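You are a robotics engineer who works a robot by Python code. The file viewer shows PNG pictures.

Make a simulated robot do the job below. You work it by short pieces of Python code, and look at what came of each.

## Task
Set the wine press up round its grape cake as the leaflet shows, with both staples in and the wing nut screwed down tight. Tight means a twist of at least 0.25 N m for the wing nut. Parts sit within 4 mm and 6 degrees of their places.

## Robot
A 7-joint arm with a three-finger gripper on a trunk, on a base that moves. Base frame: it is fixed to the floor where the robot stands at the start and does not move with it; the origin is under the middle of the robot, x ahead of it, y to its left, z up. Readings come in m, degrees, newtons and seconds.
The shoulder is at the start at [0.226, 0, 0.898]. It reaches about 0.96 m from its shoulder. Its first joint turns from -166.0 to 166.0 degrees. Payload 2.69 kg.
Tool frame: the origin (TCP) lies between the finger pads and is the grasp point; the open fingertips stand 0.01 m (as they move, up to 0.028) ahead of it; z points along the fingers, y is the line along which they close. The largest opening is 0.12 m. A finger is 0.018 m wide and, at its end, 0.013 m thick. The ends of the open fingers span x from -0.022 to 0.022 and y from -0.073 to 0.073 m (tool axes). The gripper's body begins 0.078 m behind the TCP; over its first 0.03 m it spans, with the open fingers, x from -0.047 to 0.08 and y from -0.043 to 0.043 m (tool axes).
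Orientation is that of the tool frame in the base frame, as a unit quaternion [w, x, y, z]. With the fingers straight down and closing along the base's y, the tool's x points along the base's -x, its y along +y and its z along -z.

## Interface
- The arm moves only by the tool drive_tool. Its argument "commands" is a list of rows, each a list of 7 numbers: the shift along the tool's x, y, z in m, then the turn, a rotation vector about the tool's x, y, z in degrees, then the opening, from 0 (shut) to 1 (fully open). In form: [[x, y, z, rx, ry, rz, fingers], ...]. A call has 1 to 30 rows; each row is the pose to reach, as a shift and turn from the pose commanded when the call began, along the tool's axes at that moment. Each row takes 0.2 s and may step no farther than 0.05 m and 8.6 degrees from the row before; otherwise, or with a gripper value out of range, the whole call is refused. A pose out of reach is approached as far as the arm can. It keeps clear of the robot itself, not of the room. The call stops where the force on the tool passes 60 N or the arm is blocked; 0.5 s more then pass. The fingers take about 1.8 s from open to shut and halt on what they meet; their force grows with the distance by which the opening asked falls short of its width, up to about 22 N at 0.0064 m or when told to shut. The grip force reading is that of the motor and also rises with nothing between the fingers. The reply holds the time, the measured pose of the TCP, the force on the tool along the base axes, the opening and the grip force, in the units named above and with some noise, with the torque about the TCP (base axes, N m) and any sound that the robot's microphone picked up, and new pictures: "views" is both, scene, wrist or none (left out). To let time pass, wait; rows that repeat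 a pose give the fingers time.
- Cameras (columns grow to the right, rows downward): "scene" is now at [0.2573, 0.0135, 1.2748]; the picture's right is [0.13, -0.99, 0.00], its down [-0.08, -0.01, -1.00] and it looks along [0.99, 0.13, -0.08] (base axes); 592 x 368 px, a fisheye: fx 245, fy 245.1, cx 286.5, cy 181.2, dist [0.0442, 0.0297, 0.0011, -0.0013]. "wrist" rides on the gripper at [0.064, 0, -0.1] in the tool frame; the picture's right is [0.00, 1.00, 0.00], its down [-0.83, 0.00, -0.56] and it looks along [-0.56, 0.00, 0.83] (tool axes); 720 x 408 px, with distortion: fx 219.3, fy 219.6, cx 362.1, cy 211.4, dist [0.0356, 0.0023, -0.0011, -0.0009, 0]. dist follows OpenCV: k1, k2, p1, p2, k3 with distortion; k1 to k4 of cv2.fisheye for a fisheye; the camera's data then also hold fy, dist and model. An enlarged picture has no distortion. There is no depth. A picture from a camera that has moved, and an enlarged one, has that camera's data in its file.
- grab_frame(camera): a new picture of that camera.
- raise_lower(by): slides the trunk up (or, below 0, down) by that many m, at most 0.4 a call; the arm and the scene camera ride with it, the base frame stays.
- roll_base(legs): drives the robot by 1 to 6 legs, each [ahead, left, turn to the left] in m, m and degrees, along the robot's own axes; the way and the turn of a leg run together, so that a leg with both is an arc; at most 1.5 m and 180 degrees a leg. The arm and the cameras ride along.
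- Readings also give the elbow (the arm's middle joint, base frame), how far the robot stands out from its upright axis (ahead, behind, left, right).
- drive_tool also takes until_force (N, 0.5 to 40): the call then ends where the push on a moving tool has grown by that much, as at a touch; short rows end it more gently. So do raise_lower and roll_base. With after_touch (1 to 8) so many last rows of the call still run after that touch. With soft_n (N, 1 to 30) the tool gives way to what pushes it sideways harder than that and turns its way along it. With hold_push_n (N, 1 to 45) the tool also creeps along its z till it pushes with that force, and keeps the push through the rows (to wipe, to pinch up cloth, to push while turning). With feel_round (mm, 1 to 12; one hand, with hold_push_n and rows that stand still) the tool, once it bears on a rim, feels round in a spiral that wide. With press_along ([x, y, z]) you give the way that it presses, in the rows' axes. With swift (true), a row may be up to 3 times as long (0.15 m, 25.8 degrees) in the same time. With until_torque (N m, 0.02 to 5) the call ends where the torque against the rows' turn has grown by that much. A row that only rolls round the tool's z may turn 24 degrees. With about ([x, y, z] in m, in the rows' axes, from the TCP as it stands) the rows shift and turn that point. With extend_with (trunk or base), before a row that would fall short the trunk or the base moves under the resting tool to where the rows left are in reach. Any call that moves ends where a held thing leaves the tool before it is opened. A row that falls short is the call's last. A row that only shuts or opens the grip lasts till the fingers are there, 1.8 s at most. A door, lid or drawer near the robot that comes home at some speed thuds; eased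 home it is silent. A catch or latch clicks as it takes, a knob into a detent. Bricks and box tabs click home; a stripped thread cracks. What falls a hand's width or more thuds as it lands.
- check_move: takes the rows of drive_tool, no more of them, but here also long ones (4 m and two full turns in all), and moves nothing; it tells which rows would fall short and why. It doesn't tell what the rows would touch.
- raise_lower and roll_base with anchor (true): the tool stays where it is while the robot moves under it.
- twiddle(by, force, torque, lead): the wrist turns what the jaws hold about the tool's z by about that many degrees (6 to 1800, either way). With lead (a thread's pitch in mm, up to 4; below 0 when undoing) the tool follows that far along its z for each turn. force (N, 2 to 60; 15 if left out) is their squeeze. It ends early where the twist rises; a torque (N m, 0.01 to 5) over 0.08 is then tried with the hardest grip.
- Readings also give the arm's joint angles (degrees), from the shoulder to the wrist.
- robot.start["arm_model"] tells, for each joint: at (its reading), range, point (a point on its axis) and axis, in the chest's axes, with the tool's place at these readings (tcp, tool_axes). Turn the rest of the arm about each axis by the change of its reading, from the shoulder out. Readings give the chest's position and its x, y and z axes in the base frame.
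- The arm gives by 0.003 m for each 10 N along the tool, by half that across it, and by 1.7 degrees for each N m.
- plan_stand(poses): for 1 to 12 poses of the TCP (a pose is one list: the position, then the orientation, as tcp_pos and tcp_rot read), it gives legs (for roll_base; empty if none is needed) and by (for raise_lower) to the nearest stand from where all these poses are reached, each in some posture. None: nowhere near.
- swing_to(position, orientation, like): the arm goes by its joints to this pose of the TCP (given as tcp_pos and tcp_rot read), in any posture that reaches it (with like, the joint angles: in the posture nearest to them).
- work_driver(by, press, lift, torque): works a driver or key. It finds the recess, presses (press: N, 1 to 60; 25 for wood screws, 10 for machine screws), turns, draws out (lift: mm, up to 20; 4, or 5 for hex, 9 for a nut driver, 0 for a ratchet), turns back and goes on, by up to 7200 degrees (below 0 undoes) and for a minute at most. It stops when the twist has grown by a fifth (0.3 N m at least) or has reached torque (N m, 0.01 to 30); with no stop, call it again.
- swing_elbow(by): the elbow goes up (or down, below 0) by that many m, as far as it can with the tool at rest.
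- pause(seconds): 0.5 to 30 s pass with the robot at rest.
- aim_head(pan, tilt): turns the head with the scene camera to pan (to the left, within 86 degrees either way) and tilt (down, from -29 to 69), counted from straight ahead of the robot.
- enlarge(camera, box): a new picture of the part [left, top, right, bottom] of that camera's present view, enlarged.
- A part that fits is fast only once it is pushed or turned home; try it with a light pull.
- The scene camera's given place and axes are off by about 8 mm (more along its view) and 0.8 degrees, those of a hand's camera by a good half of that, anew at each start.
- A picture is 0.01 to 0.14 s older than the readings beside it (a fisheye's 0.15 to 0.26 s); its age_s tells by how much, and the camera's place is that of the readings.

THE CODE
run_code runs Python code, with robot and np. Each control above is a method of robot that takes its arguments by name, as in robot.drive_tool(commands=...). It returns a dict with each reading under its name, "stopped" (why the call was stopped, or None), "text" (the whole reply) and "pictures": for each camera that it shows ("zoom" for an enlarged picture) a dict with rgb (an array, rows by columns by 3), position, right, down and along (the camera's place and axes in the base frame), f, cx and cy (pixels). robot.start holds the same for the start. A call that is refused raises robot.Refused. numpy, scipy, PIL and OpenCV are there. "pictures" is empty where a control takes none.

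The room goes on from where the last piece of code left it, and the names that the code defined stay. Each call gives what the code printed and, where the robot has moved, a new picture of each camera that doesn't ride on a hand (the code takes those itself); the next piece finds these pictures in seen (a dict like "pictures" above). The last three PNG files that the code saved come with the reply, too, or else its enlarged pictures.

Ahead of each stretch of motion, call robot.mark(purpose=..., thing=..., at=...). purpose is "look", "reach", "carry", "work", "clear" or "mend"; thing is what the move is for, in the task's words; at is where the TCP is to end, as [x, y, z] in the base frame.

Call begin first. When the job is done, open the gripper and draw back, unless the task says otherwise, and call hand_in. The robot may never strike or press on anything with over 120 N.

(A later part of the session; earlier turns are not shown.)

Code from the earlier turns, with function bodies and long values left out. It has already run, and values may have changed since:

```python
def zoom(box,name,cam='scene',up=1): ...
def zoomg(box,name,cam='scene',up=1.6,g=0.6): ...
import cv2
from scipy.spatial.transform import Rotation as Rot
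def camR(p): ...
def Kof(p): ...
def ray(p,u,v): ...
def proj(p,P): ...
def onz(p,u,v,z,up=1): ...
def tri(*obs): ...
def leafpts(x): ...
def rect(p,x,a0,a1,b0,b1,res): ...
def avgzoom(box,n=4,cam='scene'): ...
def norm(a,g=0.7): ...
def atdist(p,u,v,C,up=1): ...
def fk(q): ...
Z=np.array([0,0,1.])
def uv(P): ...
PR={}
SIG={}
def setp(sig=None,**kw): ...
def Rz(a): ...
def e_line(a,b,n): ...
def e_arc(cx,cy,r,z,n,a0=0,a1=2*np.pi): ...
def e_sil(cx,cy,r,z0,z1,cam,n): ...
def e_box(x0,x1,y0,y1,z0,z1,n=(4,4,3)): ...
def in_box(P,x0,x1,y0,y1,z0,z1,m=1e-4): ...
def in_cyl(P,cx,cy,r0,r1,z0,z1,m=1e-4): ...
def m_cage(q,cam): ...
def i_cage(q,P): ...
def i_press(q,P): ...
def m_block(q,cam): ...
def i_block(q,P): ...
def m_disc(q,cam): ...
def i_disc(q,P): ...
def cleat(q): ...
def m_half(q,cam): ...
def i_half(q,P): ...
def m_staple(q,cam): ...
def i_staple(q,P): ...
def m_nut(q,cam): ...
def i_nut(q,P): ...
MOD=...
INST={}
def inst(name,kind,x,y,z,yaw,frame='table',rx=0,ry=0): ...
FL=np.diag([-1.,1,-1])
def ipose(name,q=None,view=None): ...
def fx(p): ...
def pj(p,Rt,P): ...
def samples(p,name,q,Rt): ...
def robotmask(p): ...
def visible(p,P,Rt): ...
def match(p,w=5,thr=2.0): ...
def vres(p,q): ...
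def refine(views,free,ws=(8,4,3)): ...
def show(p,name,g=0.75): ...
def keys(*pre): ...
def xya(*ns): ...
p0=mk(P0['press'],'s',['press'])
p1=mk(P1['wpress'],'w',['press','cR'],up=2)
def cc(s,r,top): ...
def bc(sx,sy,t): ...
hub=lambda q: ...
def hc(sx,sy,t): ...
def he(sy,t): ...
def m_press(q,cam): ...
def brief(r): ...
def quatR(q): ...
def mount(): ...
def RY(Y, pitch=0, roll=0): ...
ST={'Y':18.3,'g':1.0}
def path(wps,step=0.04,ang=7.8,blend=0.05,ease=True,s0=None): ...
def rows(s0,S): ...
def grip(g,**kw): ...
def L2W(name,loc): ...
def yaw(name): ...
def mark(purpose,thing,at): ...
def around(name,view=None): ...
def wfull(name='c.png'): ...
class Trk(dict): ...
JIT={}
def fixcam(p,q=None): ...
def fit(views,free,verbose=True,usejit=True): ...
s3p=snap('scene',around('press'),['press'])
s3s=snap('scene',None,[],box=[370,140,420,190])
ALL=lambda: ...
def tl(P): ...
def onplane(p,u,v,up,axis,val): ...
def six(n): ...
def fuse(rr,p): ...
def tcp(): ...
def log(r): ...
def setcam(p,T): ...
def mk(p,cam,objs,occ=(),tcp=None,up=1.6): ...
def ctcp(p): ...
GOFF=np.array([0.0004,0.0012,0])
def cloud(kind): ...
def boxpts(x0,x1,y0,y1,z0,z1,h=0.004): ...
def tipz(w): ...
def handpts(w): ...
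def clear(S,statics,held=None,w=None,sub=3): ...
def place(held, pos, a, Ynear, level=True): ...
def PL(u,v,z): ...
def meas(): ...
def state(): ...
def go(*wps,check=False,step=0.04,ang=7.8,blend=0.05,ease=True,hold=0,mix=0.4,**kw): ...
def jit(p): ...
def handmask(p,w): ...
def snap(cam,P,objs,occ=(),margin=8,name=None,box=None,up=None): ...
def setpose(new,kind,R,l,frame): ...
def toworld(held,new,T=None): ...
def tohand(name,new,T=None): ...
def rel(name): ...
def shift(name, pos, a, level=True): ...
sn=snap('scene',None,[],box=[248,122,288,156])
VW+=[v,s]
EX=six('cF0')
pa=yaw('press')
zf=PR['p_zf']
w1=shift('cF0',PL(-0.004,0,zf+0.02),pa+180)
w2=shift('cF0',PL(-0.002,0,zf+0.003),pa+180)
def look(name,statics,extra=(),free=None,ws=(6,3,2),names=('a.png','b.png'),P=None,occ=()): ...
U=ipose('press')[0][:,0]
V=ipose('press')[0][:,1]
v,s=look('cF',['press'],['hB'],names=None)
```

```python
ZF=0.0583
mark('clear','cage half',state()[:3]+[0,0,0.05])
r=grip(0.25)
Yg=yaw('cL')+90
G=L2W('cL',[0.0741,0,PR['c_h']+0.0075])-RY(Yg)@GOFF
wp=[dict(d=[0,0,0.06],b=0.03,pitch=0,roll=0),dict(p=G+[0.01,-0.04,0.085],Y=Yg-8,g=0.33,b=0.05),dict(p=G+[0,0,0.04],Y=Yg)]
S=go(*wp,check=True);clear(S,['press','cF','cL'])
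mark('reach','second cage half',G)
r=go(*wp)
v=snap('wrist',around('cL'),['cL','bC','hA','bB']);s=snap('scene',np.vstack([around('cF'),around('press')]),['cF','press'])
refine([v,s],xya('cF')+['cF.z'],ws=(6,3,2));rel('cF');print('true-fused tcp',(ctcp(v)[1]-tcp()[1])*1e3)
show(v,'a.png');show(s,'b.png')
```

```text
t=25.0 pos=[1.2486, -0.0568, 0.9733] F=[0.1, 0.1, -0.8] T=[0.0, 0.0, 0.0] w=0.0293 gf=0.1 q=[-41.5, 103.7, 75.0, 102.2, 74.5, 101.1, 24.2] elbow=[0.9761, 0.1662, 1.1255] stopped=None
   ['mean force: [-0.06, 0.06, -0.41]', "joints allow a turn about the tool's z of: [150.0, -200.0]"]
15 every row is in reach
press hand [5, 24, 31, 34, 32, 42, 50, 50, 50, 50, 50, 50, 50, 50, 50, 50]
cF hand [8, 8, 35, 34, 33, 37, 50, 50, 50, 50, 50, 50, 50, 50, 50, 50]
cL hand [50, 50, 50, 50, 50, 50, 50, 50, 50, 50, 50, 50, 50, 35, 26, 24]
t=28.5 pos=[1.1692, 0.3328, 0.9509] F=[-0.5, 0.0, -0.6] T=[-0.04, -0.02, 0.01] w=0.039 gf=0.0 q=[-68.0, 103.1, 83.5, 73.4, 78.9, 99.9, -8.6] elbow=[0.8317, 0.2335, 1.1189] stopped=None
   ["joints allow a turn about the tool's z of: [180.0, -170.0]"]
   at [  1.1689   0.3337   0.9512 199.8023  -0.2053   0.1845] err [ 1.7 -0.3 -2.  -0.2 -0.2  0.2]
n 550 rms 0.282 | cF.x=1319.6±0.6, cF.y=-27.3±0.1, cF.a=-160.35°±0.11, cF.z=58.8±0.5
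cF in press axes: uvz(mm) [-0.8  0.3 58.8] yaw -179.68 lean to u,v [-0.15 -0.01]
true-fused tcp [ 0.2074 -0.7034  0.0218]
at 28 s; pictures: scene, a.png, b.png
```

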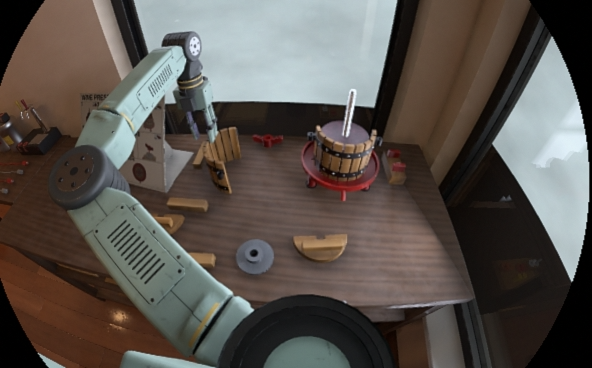

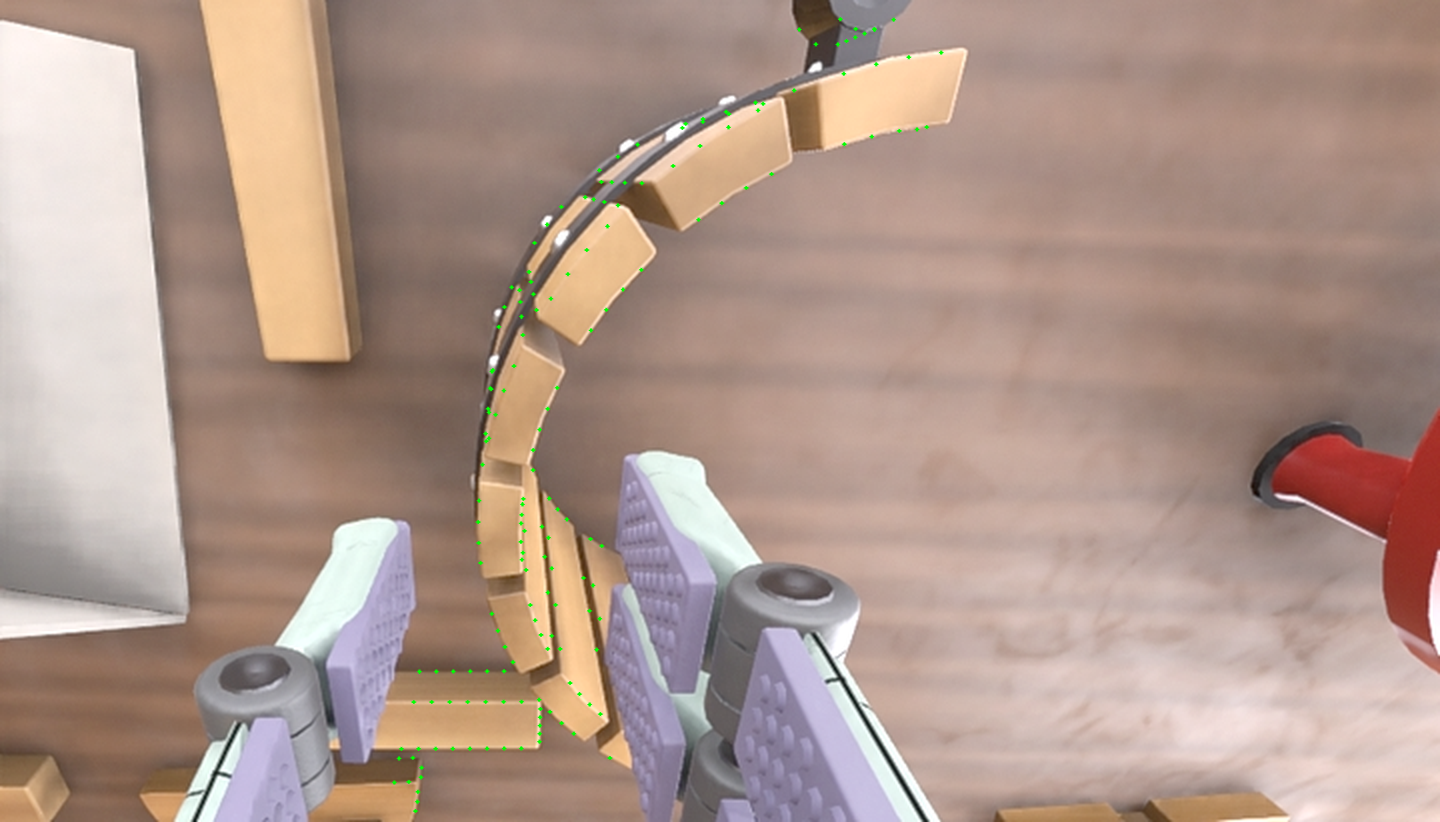

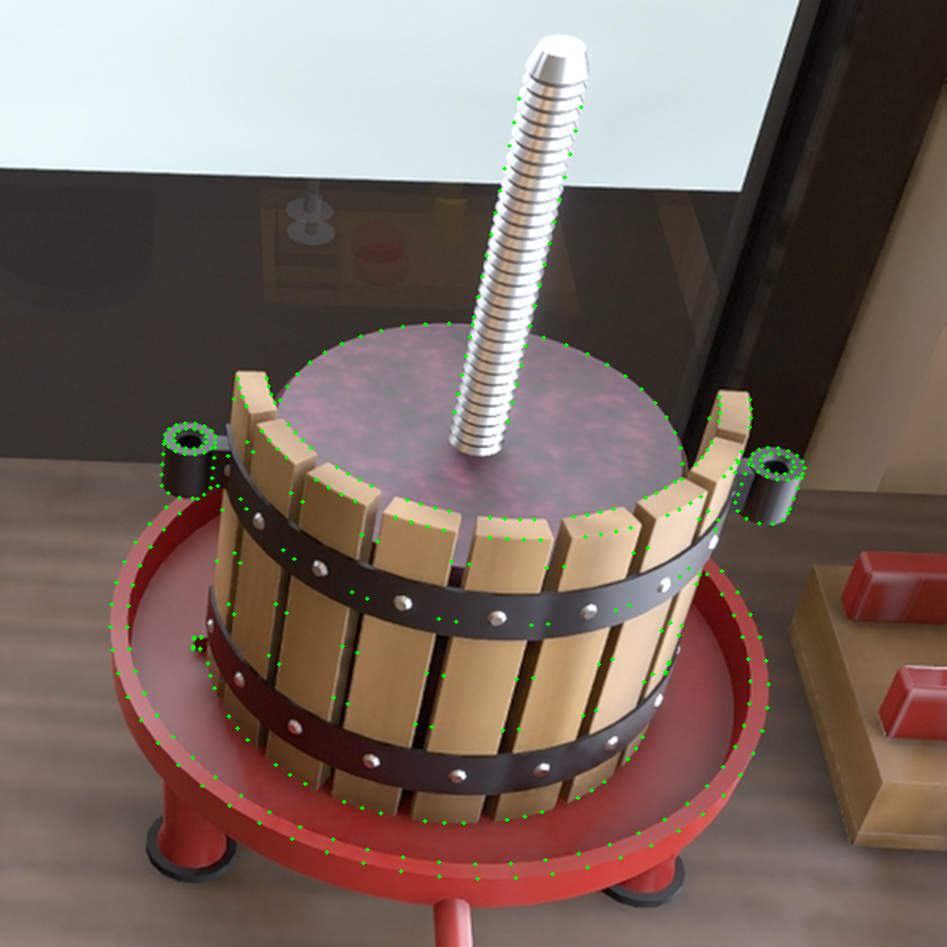

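```python
vD=snap('wrist',None,[],box=[230,0,380,200]);vA=snap('wrist',None,[],box=[90,240,230,320]);sD=snap('scene',None,[],box=[185,125,245,200]);vcl=v
def vline(*obs):
    A=[];b=[]
    for p,u_,v_,up in obs:
        o,d=ray(fx(p),u_/up,v_/up);n=np.array([-d[1],d[0]]);n/=np.linalg.norm(n);A.append(n);b.append(n@o[:2])
    return np.r_[np.linalg.lstsq(np.array(A),np.array(b),rcond=None)[0],0]
print('window frame',uv(vline((p0,412,300,1.6),(p1,297,700,2))))
def dtcp(v): return ctcp(v)[1]-tcp()[1]
r=go(dict(p=G-0.5*dtcp(v),Y=Yg,pitch=0,roll=0,g=0.27),step=0.018)
r=grip(0)
tohand('cL','H2')
end=place('H2',PL(0.028,0,ZF+0.028),pa,110)
wp=[dict(d=[0.005,-0.015,0.10],Y=196,b=0.04),dict(p=PL(0.115,0.17,ZF+0.168),Y=140,b=0.08),dict(p=PL(0.135,0.05,ZF+0.163),Y=122,b=0.04),end]
S=go(*wp,check=True);clear(S,['press','cF'],'H2',0.013)
```

```text
window frame [ 1.594  -0.6403  0.    ]
t=29.7 pos=[1.165, 0.3336, 0.912] F=[0.7, 0.3, 0.0] T=[-0.01, -0.02, 0.01] w=0.0338 gf=0.1 q=[-69.5, 100.2, 85.4, 76.8, 80.9, 96.6, -9.7] elbow=[0.8198, 0.237, 1.0967] stopped=None
   ["joints allow a turn about the tool's z of: [180.0, -160.0]"]
   at [  1.1658   0.3339   0.9119 199.8058   0.0512   0.1885] err [-1.3 -0.5 -1.2 -0.2  0.1  0.2]
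t=30.6 pos=[1.165, 0.3335, 0.912] F=[0.2, -1.0, -0.1] T=[-0.02, -0.02, -0.02] w=0.0132 gf=21.4 q=[-69.5, 100.2, 85.4, 76.8, 80.9, 96.6, -9.7] elbow=[0.8198, 0.237, 1.0967] stopped=None
   ['mean force: [0.18, 0.04, -0.05]', "joints allow a turn about the tool's z of: [180.0, -160.0]"]
16 every row is in reach
press hand [50, 50, 50, 50, 50, 50, 50, 50, 50, 50, 50, 50, 50, 50, 42, 37, 36]
press held [50, 50, 50, 50, 50, 50, 50, 49, 32, 25, 24, 19, 14, 10, 8, 9, 10]
cF held [50, 50, 50, 50, 50, 50, 50, 50, 50, 50, 50, 50, 50, 46, 40, 36, 34]
at 31 s; pictures: scene, 237_zoom.png, 240_zoom.png, 243_zoom.png
```

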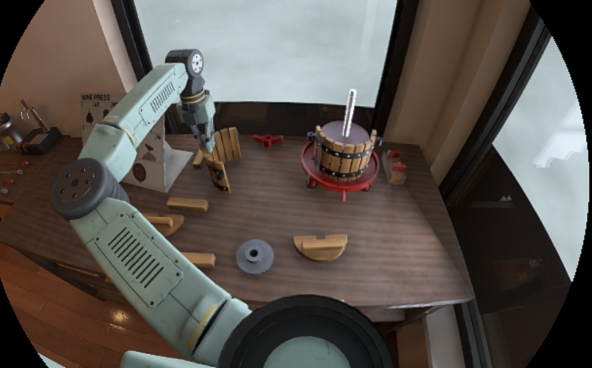

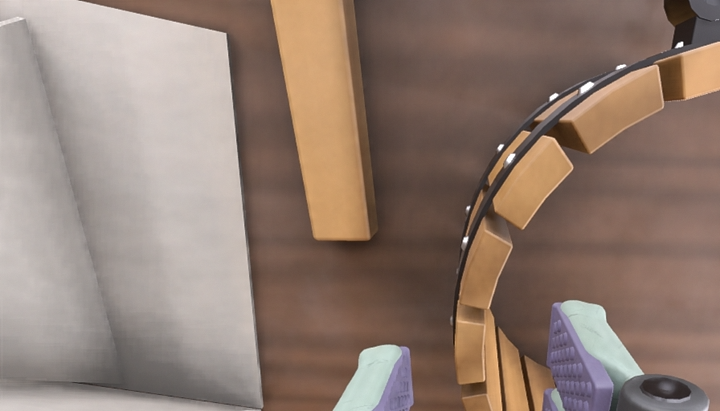

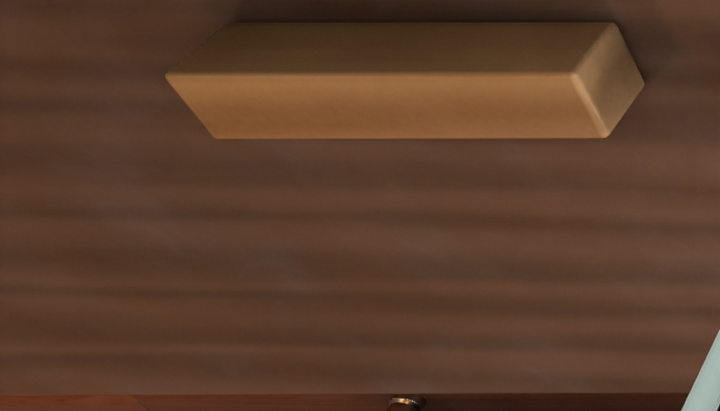

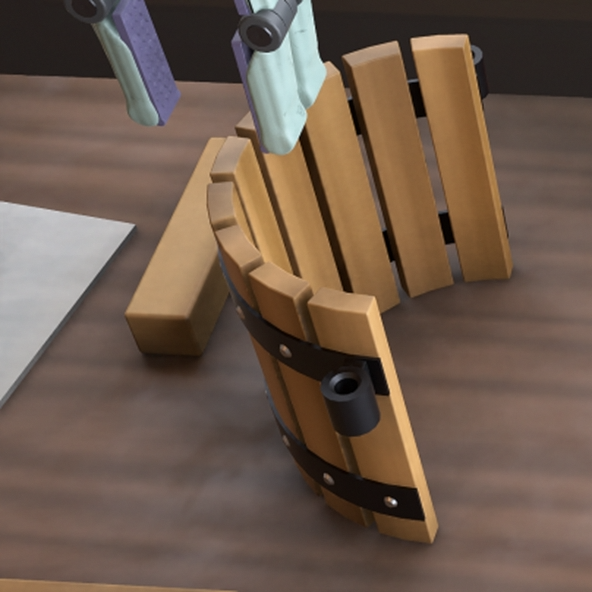

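```python
v=snap('wrist',around('H2'),['H2']);refine([v],six('H2')[:2]+['H2.a'],ws=(8,4,2))
end=place('H2',PL(0.032,0,ZF+0.028),pa,110)
wp=[dict(d=[0.005,-0.015,0.10],Y=196,b=0.04),dict(p=PL(0.125,0.17,ZF+0.168),Y=140,b=0.08),dict(p=PL(0.142,0.04,ZF+0.163),Y=120,b=0.035),end]
S=go(*wp,check=True);clear(S,['press','cF'],'H2',0.013)
mark('carry','second cage half',place('H2',PL(0,0,ZF),pa,110)['p'])
r=go(*wp)
toworld('H2','cB')
v,s=look('cB',['press','cF'],ws=(9,5,2))
```

```text
n 78 rms 0.381 | H2.x=-0.2±1.2, H2.y=74.4±1.2, H2.a=-90.71°±0.28
16 every row is in reach
press hand [50, 50, 50, 50, 50, 50, 50, 50, 50, 50, 50, 50, 50, 50, 46, 39, 37]
press held [50, 50, 50, 50, 50, 50, 50, 50, 36, 26, 24, 23, 20, 17, 13, 11, 12]
cF held [50, 50, 50, 50, 50, 50, 50, 50, 50, 50, 50, 50, 50, 50, 47, 40, 38]
t=34.3 pos=[1.4207, 0.0088, 0.997] F=[0.0, 0.2, -1.3] T=[0.05, -0.02, 0.0] w=0.0132 gf=22.0 q=[-16.6, 106.3, 85.0, 46.2, 81.4, 104.8, 56.9] elbow=[1.0748, 0.0541, 1.1353] stopped=None
   ["joints allow a turn about the tool's z of: [110.0, -230.0]"]
   at [  1.4204   0.009    0.998  109.9773   0.015    0.054 ] err [-0.4 -0.3 -0.2 -0.1 -0.  -0.1]
n 814 rms 0.304 | cB.x=1351.6±0.4, cB.y=-16.9±0.2, cB.z=85.6±0.2, cB.a=19.50°±0.16, cB.rx=0.00°±0.13, cB.ry=-0.28°±0.18
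cB in press axes: uvz(mm) [32.8 -0.5 85.6] yaw 0.17 lean to u,v [-0.26  0.09]
true-fused tcp [ 0.7768 -0.2587  1.3379]
at 34 s; pictures: scene, a.png, b.png
```

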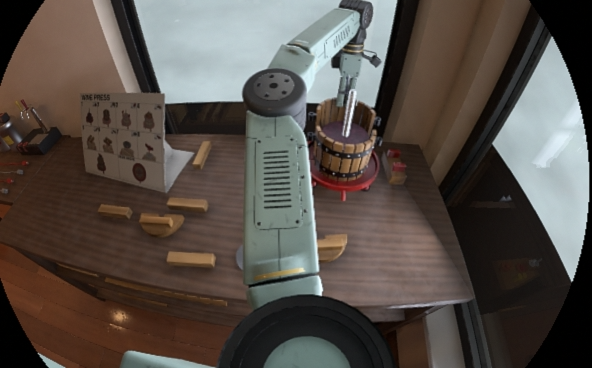

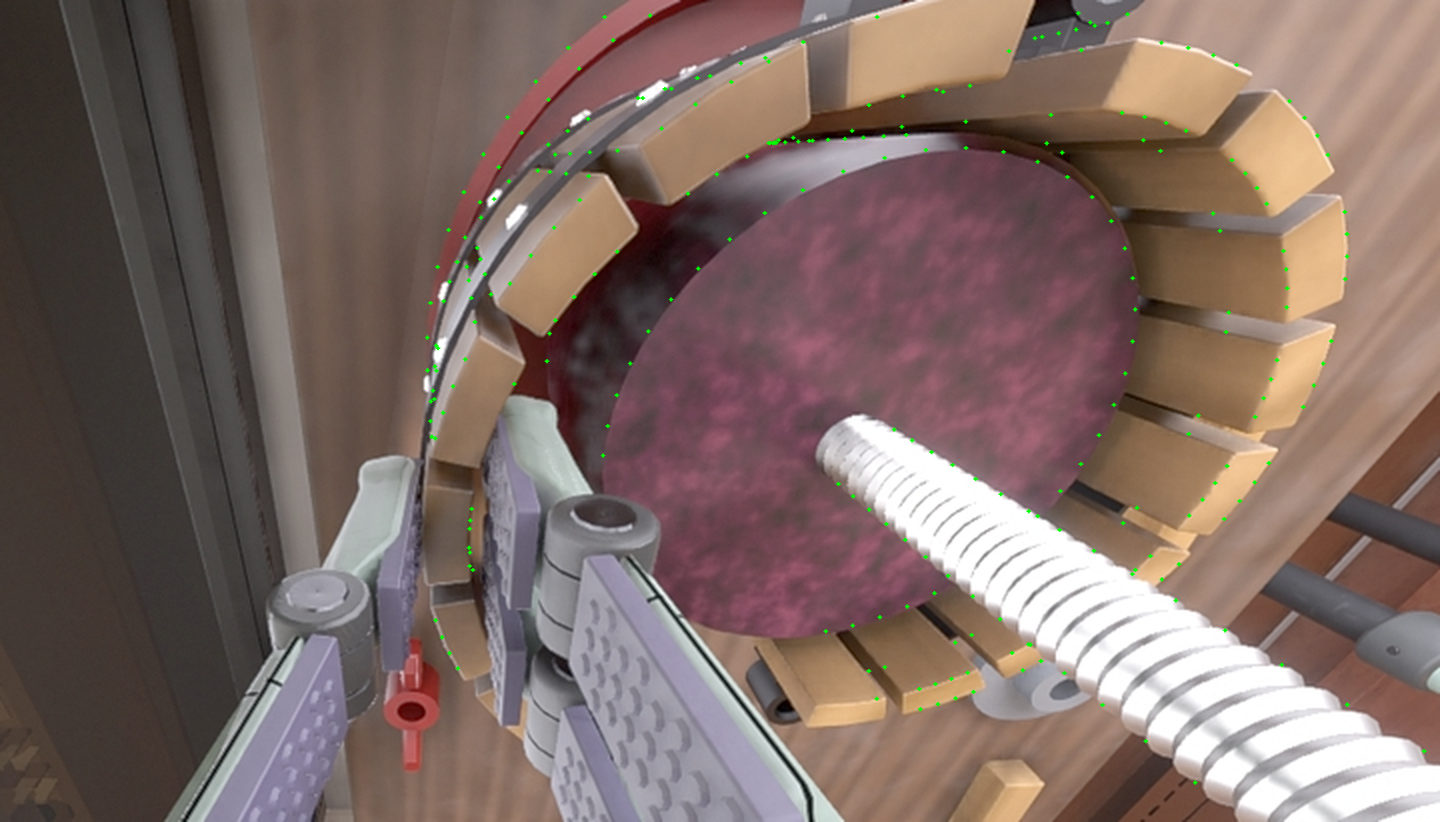

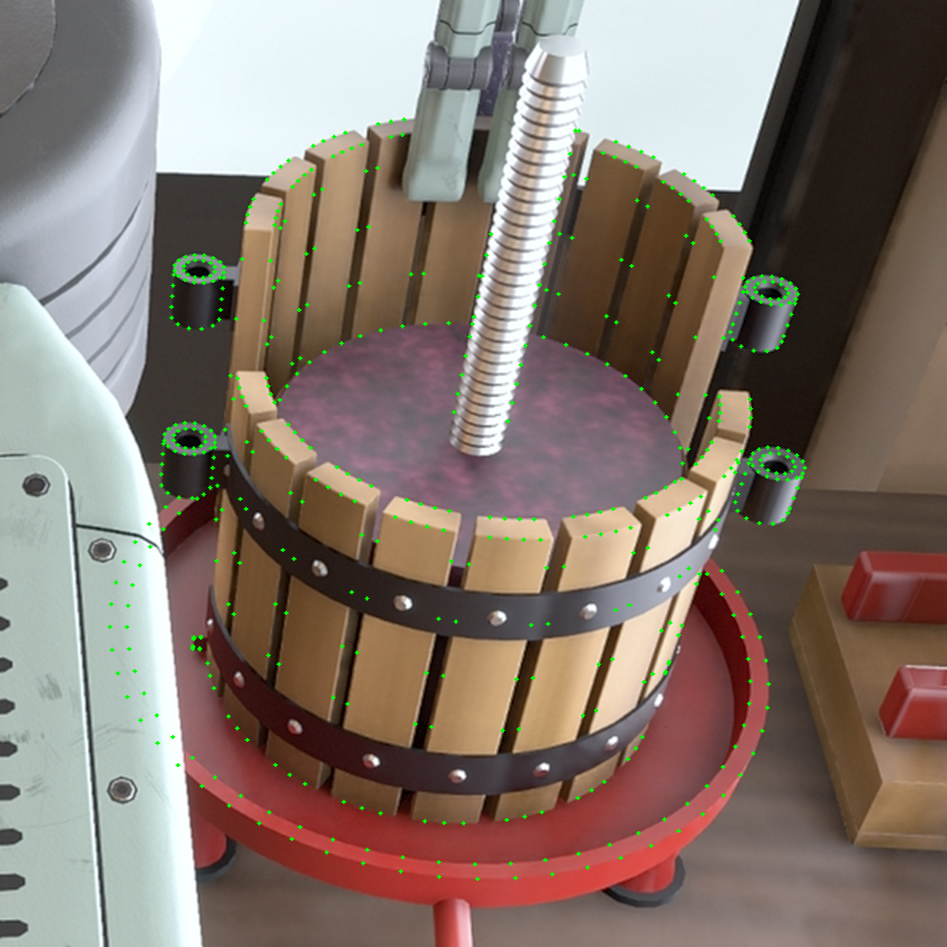

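```python
sD=snap('scene',None,[],box=[182,135,222,175]);sA=snap('scene',None,[],box=[92,195,140,230]);sLf=snap('scene',None,[],box=[118,155,160,195]);wn2=snap('wrist',np.array([[1.369,0.24,0.8]]),[],margin=45)
w1=shift('cB',PL(0.005,0.0002,ZF+0.02),pa+0.25);w1['b']=0.012
w2=shift('cB',PL(0.0018,0.0002,ZF+0.003),pa+0.25);print(w2)
tohand('cB','H2',v['tcp'])
r=go(w1,w2,step=0.01)
toworld('H2','cB')
v,s=look('cB',['press','cF'])
```

```text
{'p': array([ 1.3918, -0.0004,  0.9735]), 'Y': np.float64(110.09733926566543), 'pitch': np.float64(-0.05152296718745263), 'roll': np.float64(0.39531479364930766)}
t=35.7 pos=[1.3918, -0.0001, 0.9735] F=[0.5, 0.4, -3.3] T=[0.03, -0.07, 0.0] w=0.0132 gf=21.5 q=[-23.9, 104.4, 83.8, 61.2, 80.0, 102.4, 49.2] elbow=[1.0514, 0.0931, 1.1245] stopped=None
   ["joints allow a turn about the tool's z of: [120.0, -220.0]"]
   at [  1.3922   0.0009   0.9735 110.0503  -0.0585   0.1961] err [ 0.4  1.3 -0.  -0.  -0.  -0.2]
n 716 rms 0.281 | cB.x=1322.7±0.4, cB.y=-24.7±0.2, cB.z=63.3±0.2, cB.a=19.43°±0.17, cB.rx=0.12°±0.14, cB.ry=0.04°±0.18
cB in press axes: uvz(mm) [ 2.9  1.7 63.3] yaw 0.09 lean to u,v [ 0.   -0.13]
true-fused tcp [0.6897 0.1439 1.8552]
at 36 s; pictures: scene, a.png, b.png
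```

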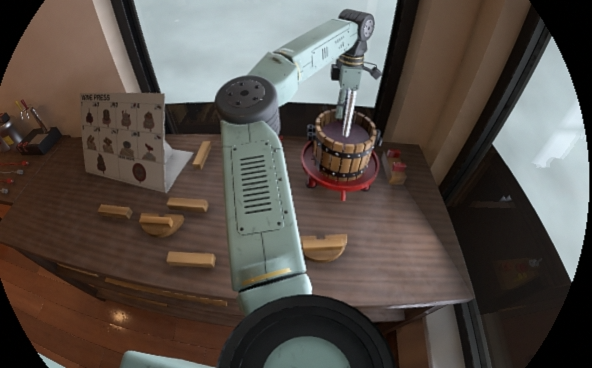

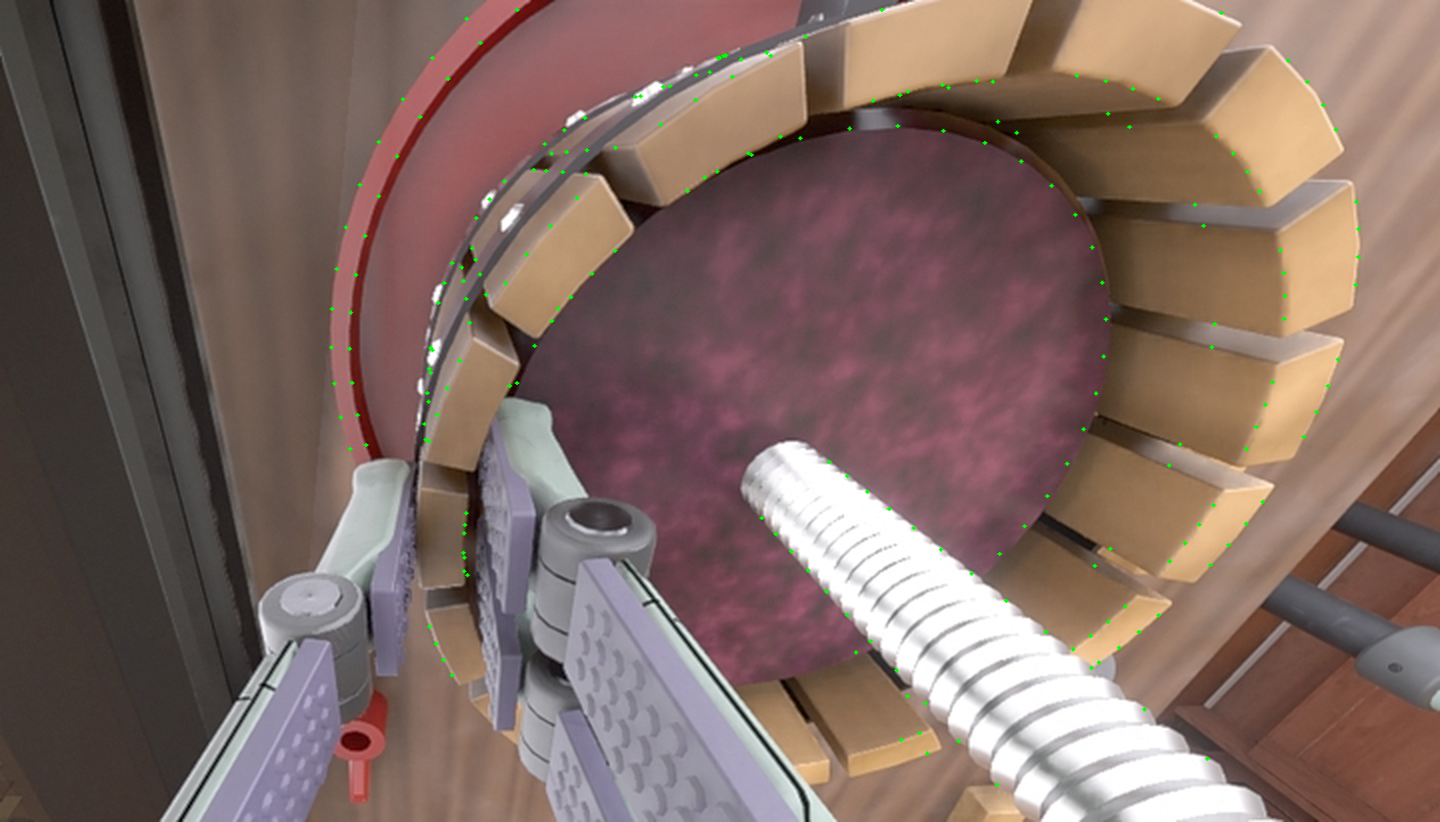

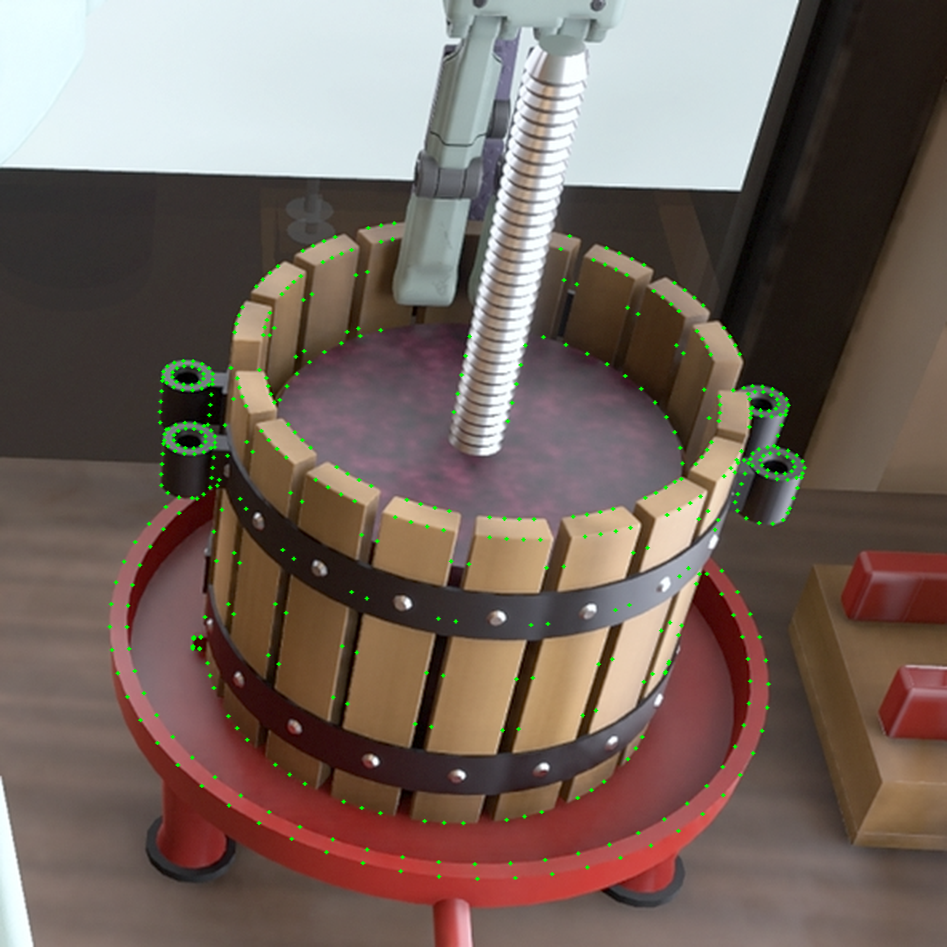

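```python
tohand('cB','H2',v['tcp'])
r=go(dict(d=-U*0.003-V*0.0013-Z*0.002,Y=state()[3]+0.15,b=0.001),dict(d=-Z*0.004),step=0.002,ease=False,hold=2)
toworld('H2','cB')
v,s=look('cB',['press','cF'])
```

```text
t=37.0 pos=[1.3903, -0.0019, 0.9709] F=[0.0, 0.0, 1.9] T=[-0.09, -0.13, -0.01] w=0.0132 gf=22.2 q=[-24.3, 104.1, 83.7, 62.3, 79.9, 102.1, 48.4] elbow=[1.0505, 0.0958, 1.1242] stopped=None
   ['mean force: [-0.38, -0.65, 1.39]', "joints allow a turn about the tool's z of: [120.0, -220.0]"]
   at [  1.39    -0.0019   0.9704 110.0328   0.1233   0.2711] err [ 0.4  0.2  2.9 -0.2  0.2 -0. ]
n 699 rms 0.275 | cB.x=1320.1±0.4, cB.y=-28.1±0.2, cB.z=58.3±0.2, cB.a=19.35°±0.18, cB.rx=-0.08°±0.15, cB.ry=-0.06°±0.18
cB in press axes: uvz(mm) [-0.6 -0.6 58.3] yaw 0.01 lean to u,v [-0.03  0.1 ]
true-fused tcp [ 0.3478 -0.0858  1.2802]
at 37 s; pictures: scene, a.png, b.png
```

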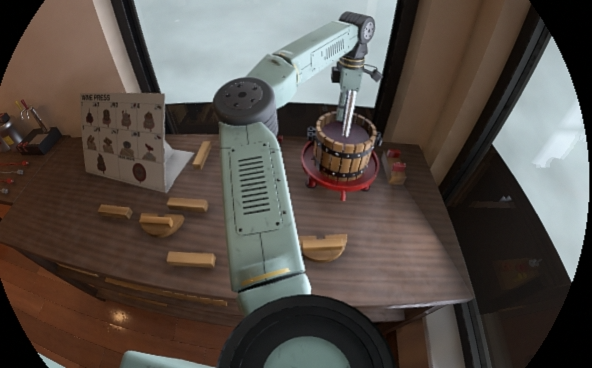

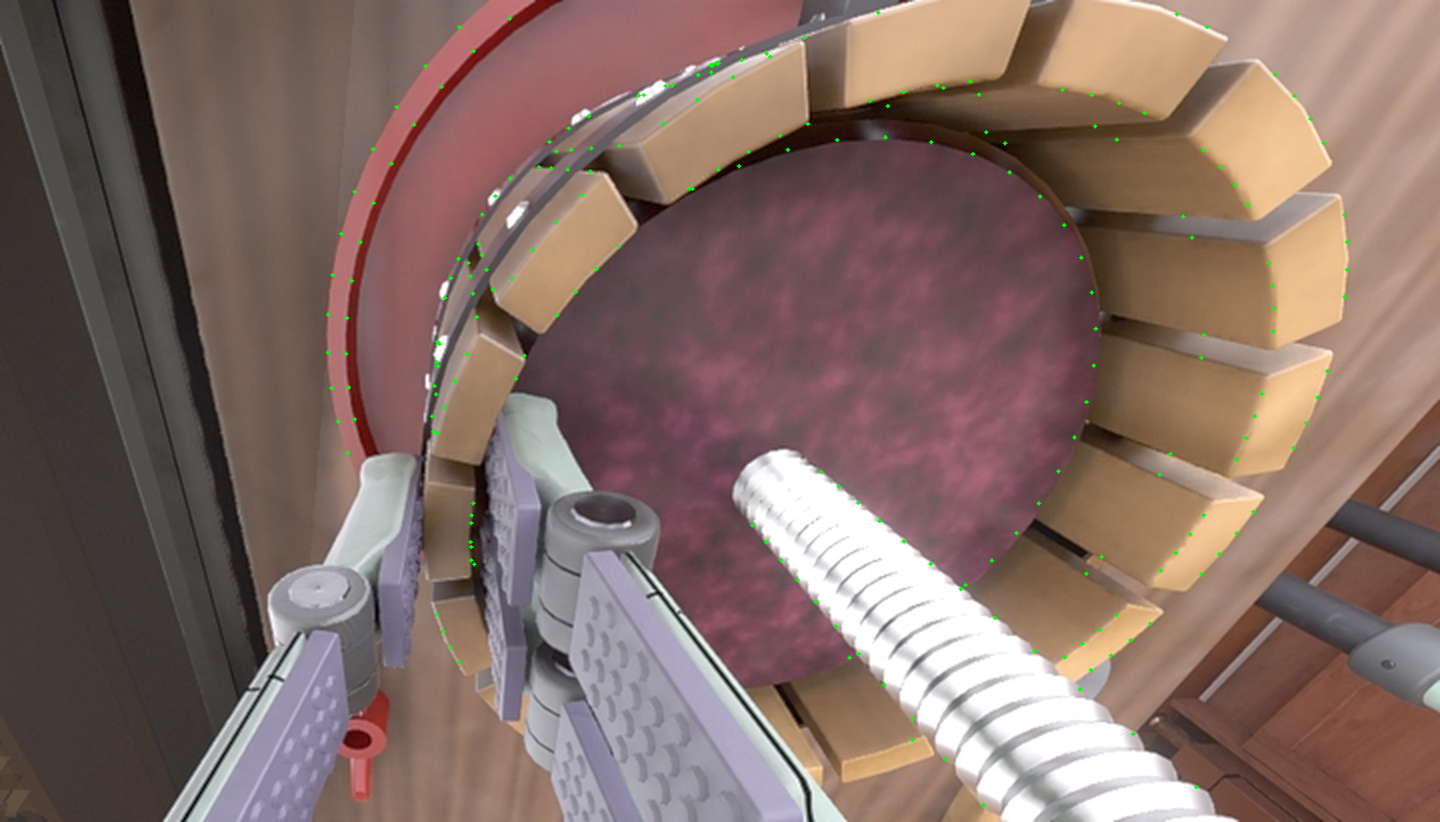

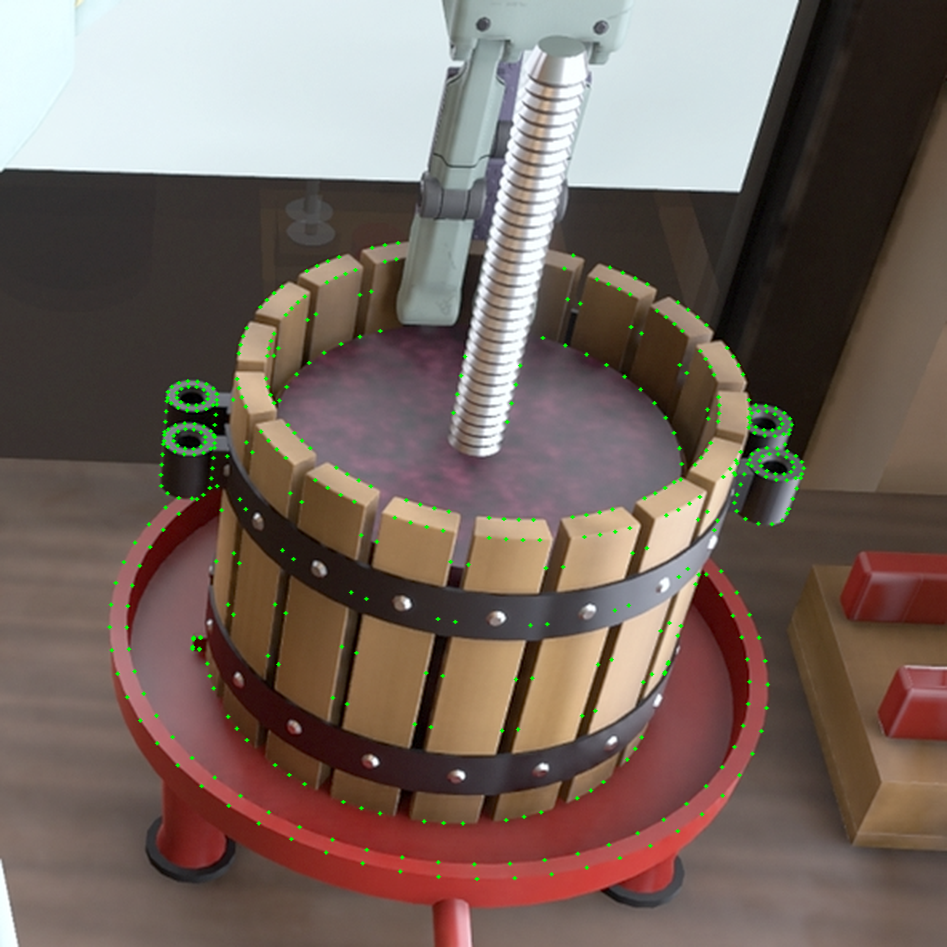

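```python
vcb,scb=v,s
inst('s1','staple',1.3875,-0.2095,0.035,19.3);inst('s2','staple',1.448,-0.187,0.035,19.3);setp(s_l=0.040,s_w=0.015,s_h=0.0255)
def m_staple(q,cam):
    # rounded box: only the outline edges, drawn in by the rounding
    r=0.0025;h=np.array([q['s_w']/2,q['s_l']/2,q['s_h']/2]);c=np.array([0,0,q['s_h']/2]);o=[]
    for ax,n in ((0,3),(1,8),(2,5)):
        a,b=[i for i in range(3) if i!=ax]
        for sa in (-1,1):
            for sb in (-1,1):
                p=c.copy();p[a]+=sa*(h[a]-r);p[b]+=sb*(h[b]-r);d=cam-p;nn=np.array([-d[b],d[a]]);nn/=np.linalg.norm(nn)
                if nn[0]*sa<0: nn=-nn
                if nn[1]*sb>=0: p[a]+=r*nn[0];p[b]+=r*nn[1]
                else: p[2]+=50
                e=np.zeros(3);e[ax]=h[ax]-r;o.append(e_line(p-e,p+e,n))
    return o
def i_staple(q,P):
    r=0.0025;d=np.abs(P-[0,0,q['s_h']/2])-(np.array([q['s_w']/2,q['s_l']/2,q['s_h']/2])-r);return np.linalg.norm(np.maximum(d,0),axis=-1)<r-2e-4
MOD['staple']=(m_staple,i_staple)
p0['objs']=['press','s1','s2'];p1['objs']=['press','cR','s1','s2'];s3s['objs']=['s1','s2']
refine([p0,p1,s3s,s3p],xya('s1','s2')+['s1.z','s2.z']+keys('s_'),ws=(6,3,2));rel('s1');rel('s2')
show(s3s,'a.png')
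A=onz(fx(vD),341,239,PR['zt']+0.023);Bq=onz(fx(vD),307,0,PR['zt']+0.023);d=(Bq-A)/np.linalg.norm(Bq-A);inst('bD','block',*(A+d*0.059)[:2],0,np.degrees(np.arctan2(d[1],d[0])))
A=onz(fx(vA),589,105,PR['zt']+0.023);Bq=onz(fx(vA),190,105,PR['zt']+0.023);d=Bq-A;print(np.linalg.norm(d));inst('bA','block',*((A+Bq)/2)[:2],0,np.degrees(np.arctan2(d[1],d[0])))
vD['objs']=['bD','cL'];vA['objs']=['bA'];sD['objs']=['bD'];sA['objs']=['bA']
refine([vD,vA,sD,sA,vcl],xya('bA','bD'),ws=(8,4,2));show(sD,'b.png');show(sA,'c.png')
```

```text
n 988 rms 0.27 | s1.x=1385.1±0.9, s1.y=-208.3±0.4, s1.a=19.58°±1.28, s2.x=1444.1±0.8, s2.y=-183.7±0.2, s2.a=20.06°±1.19, s1.z=35.1±0.6, s2.z=35.3±0.6, s_l=39.6±0.3, s_w=14.5±0.6, s_h=25.9±0.4
s1 in press axes: uvz(mm) [   1.1 -192.1   35.1] yaw 0.25 lean to u,v [0. 0.]
s2 in press axes: uvz(mm) [  64.9 -188.5   35.3] yaw 0.72 lean to u,v [0. 0.]
0.11825508099332624
n 498 rms 0.365 | bA.x=890.8±0.4, bA.y=538.2±0.3, bA.a=109.97°±0.15, bD.x=1215.2±0.4, bD.y=418.9±0.2, bD.a=19.93°±0.19
at 37 s; pictures: a.png, b.png, c.png
```

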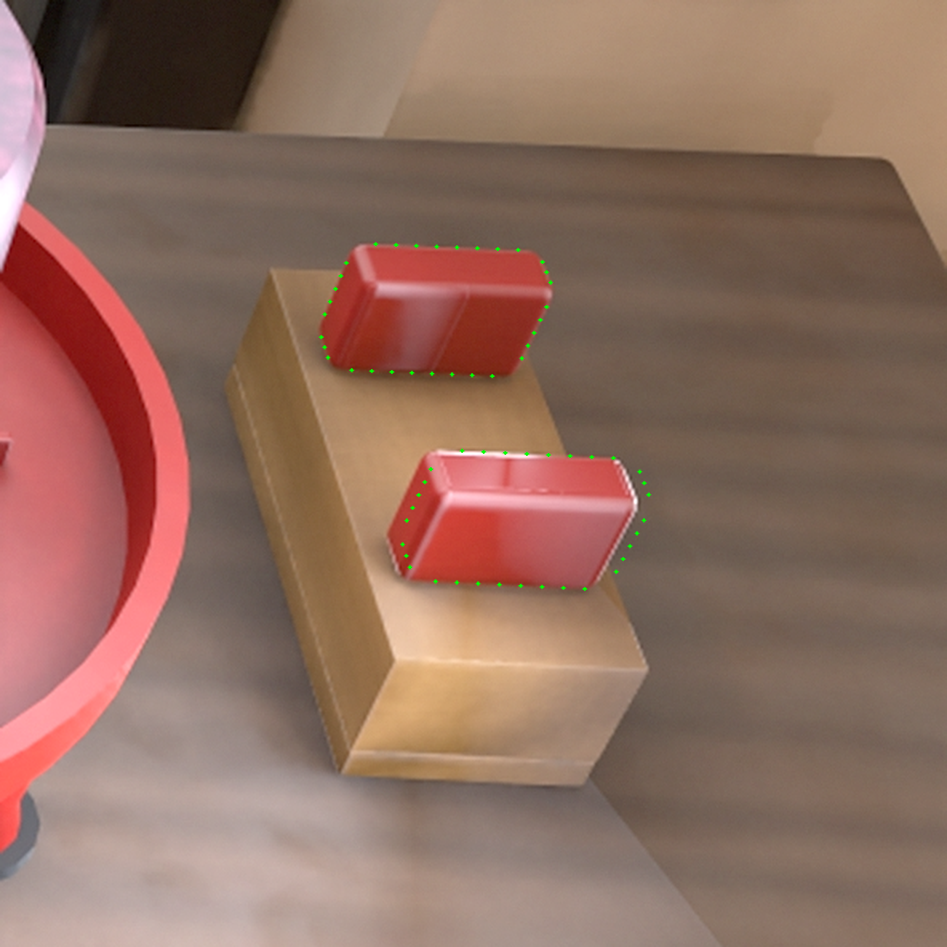

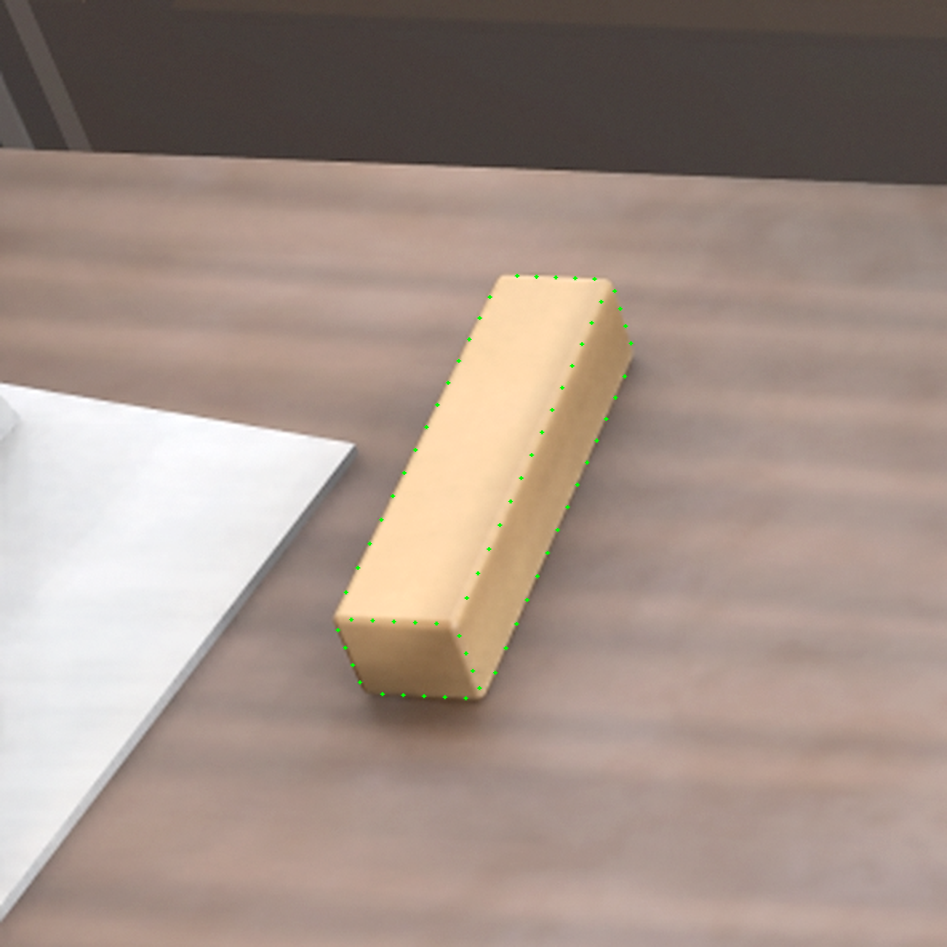

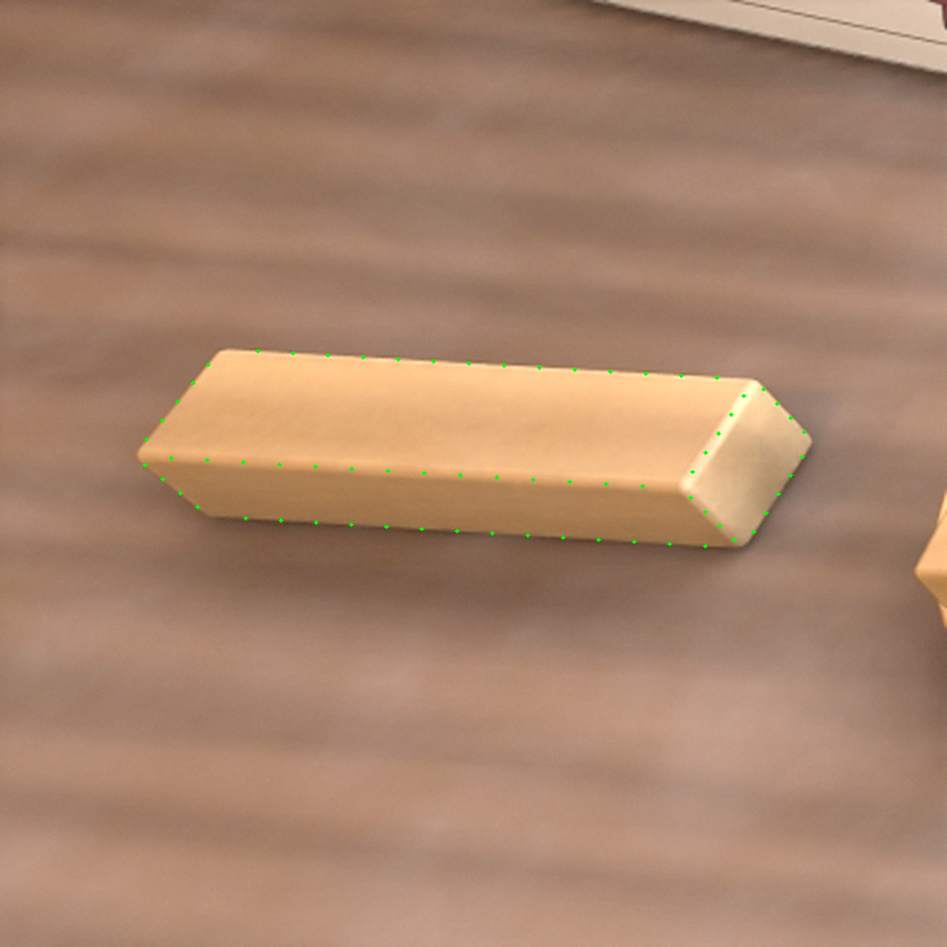

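```python
P_=PL(0.001,-0.189,0);setp(**{'s1.x':P_[0],'s1.y':P_[1]})
refine([p0,p1,s3s,s3p],xya('s1','s2')+['s1.z','s2.z']+keys('s_'),ws=(4,3,2));rel('s1');rel('s2')
mark('clear','second cage half',state()[:3]+[0,0,0.04])
r=grip(0.27)
Yg=pa+90.2
G=L2W('s2',[0,0,PR['s_h']-0.013+0.027])-RY(Yg)@GOFF
wp=[dict(d=[0,0,0.05],b=0.025,pitch=0,roll=0),dict(p=G+[0,0,0.15]+V*0.01,Y=Yg,g=0.29,b=0.07),dict(p=G+[0,0,0.03],Y=Yg)]
S=go(*wp,check=True);clear(S,['press','cF','cB','s1','s2'])
mark('reach','staple',G)
r=go(*wp)
v=snap('wrist',np.vstack([around('press')[:120:3],PL(0.09,-0.215,0.06),PL(-0.02,-0.215,0.06)]),['s1','s2','press','cF','cB']);s=snap('scene',np.vstack([around('cF'),around('press')]),['cF','cB','press'])
refine([v,s],xya('cF','cB'),ws=(6,3,2));rel('cF');rel('cB');print('true-fused tcp',dtcp(v)*1e3)
show(v,'a.png');show(s,'b.png')
```

```text
n 1019 rms 0.265 | s1.x=1383.4±0.7, s1.y=-205.5±0.2, s1.a=19.50°±1.09, s2.x=1444.3±0.7, s2.y=-183.7±0.2, s2.a=19.97°±1.17, s1.z=35.6±0.5, s2.z=35.0±0.5, s_l=39.4±0.3, s_w=14.2±0.5, s_h=26.1±0.4
s1 in press axes: uvz(mm) [   0.3 -188.9   35.6] yaw 0.16 lean to u,v [0. 0.]
s2 in press axes: uvz(mm) [  65.1 -188.5   35. ] yaw 0.63 lean to u,v [0. 0.]
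t=38.4 pos=[1.3905, -0.0018, 0.9709] F=[-0.7, 0.6, -0.2] T=[0.0, -0.01, 0.01] w=0.0321 gf=0.0 q=[-24.3, 104.2, 83.8, 62.2, 79.9, 102.2, 48.5] elbow=[1.0527, 0.0932, 1.1247] stopped=None
   ['mean force: [-0.08, -0.35, -0.37]', "joints allow a turn about the tool's z of: [120.0, -230.0]"]
10 every row is in reach
press hand [2, 21, 25, 34, 47, 50, 50, 50, 50, 50, 50]
cF hand [50, 50, 50, 48, 46, 50, 50, 50, 50, 50, 50]
cB hand [9, 9, 24, 22, 21, 37, 49, 50, 50, 50, 50]
s1 hand [50, 50, 50, 50, 50, 50, 50, 50, 46, 34, 32]
s2 hand [50, 50, 50, 50, 50, 50, 50, 50, 38, 24, 20]
t=40.8 pos=[1.4452, -0.184, 0.885] F=[-1.3, 0.3, -1.3] T=[0.0, -0.01, 0.01] w=0.0347 gf=0.0 q=[-0.7, 98.1, 90.1, 49.4, 83.7, 95.4, 39.8] elbow=[1.1199, -0.0296, 1.0842] stopped=None
   ["joints allow a turn about the tool's z of: [130.0, -210.0]"]
   at [  1.4456  -0.1841   0.8851 109.5297  -0.1303   0.181 ] err [ 0.3 -1.2 -1.5 -0.  -0.1  0.2]
n 442 rms 0.294 | cF.x=1320.0±0.4, cF.y=-27.2±0.2, cF.a=-160.52°±0.18, cB.x=1320.7±0.3, cB.y=-28.0±0.2, cB.a=19.11°±0.25
cF in press axes: uvz(mm) [-0.4  0.2 58.8] yaw -179.85 lean to u,v [-0.15 -0.01]
cB in press axes: uvz(mm) [-0.1 -0.7 58.3] yaw -0.23 lean to u,v [-0.03  0.1 ]
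true-fused tcp [ 0.5668 -0.2842  0.4591]
at 41 s; pictures: scene, a.png, b.png
```

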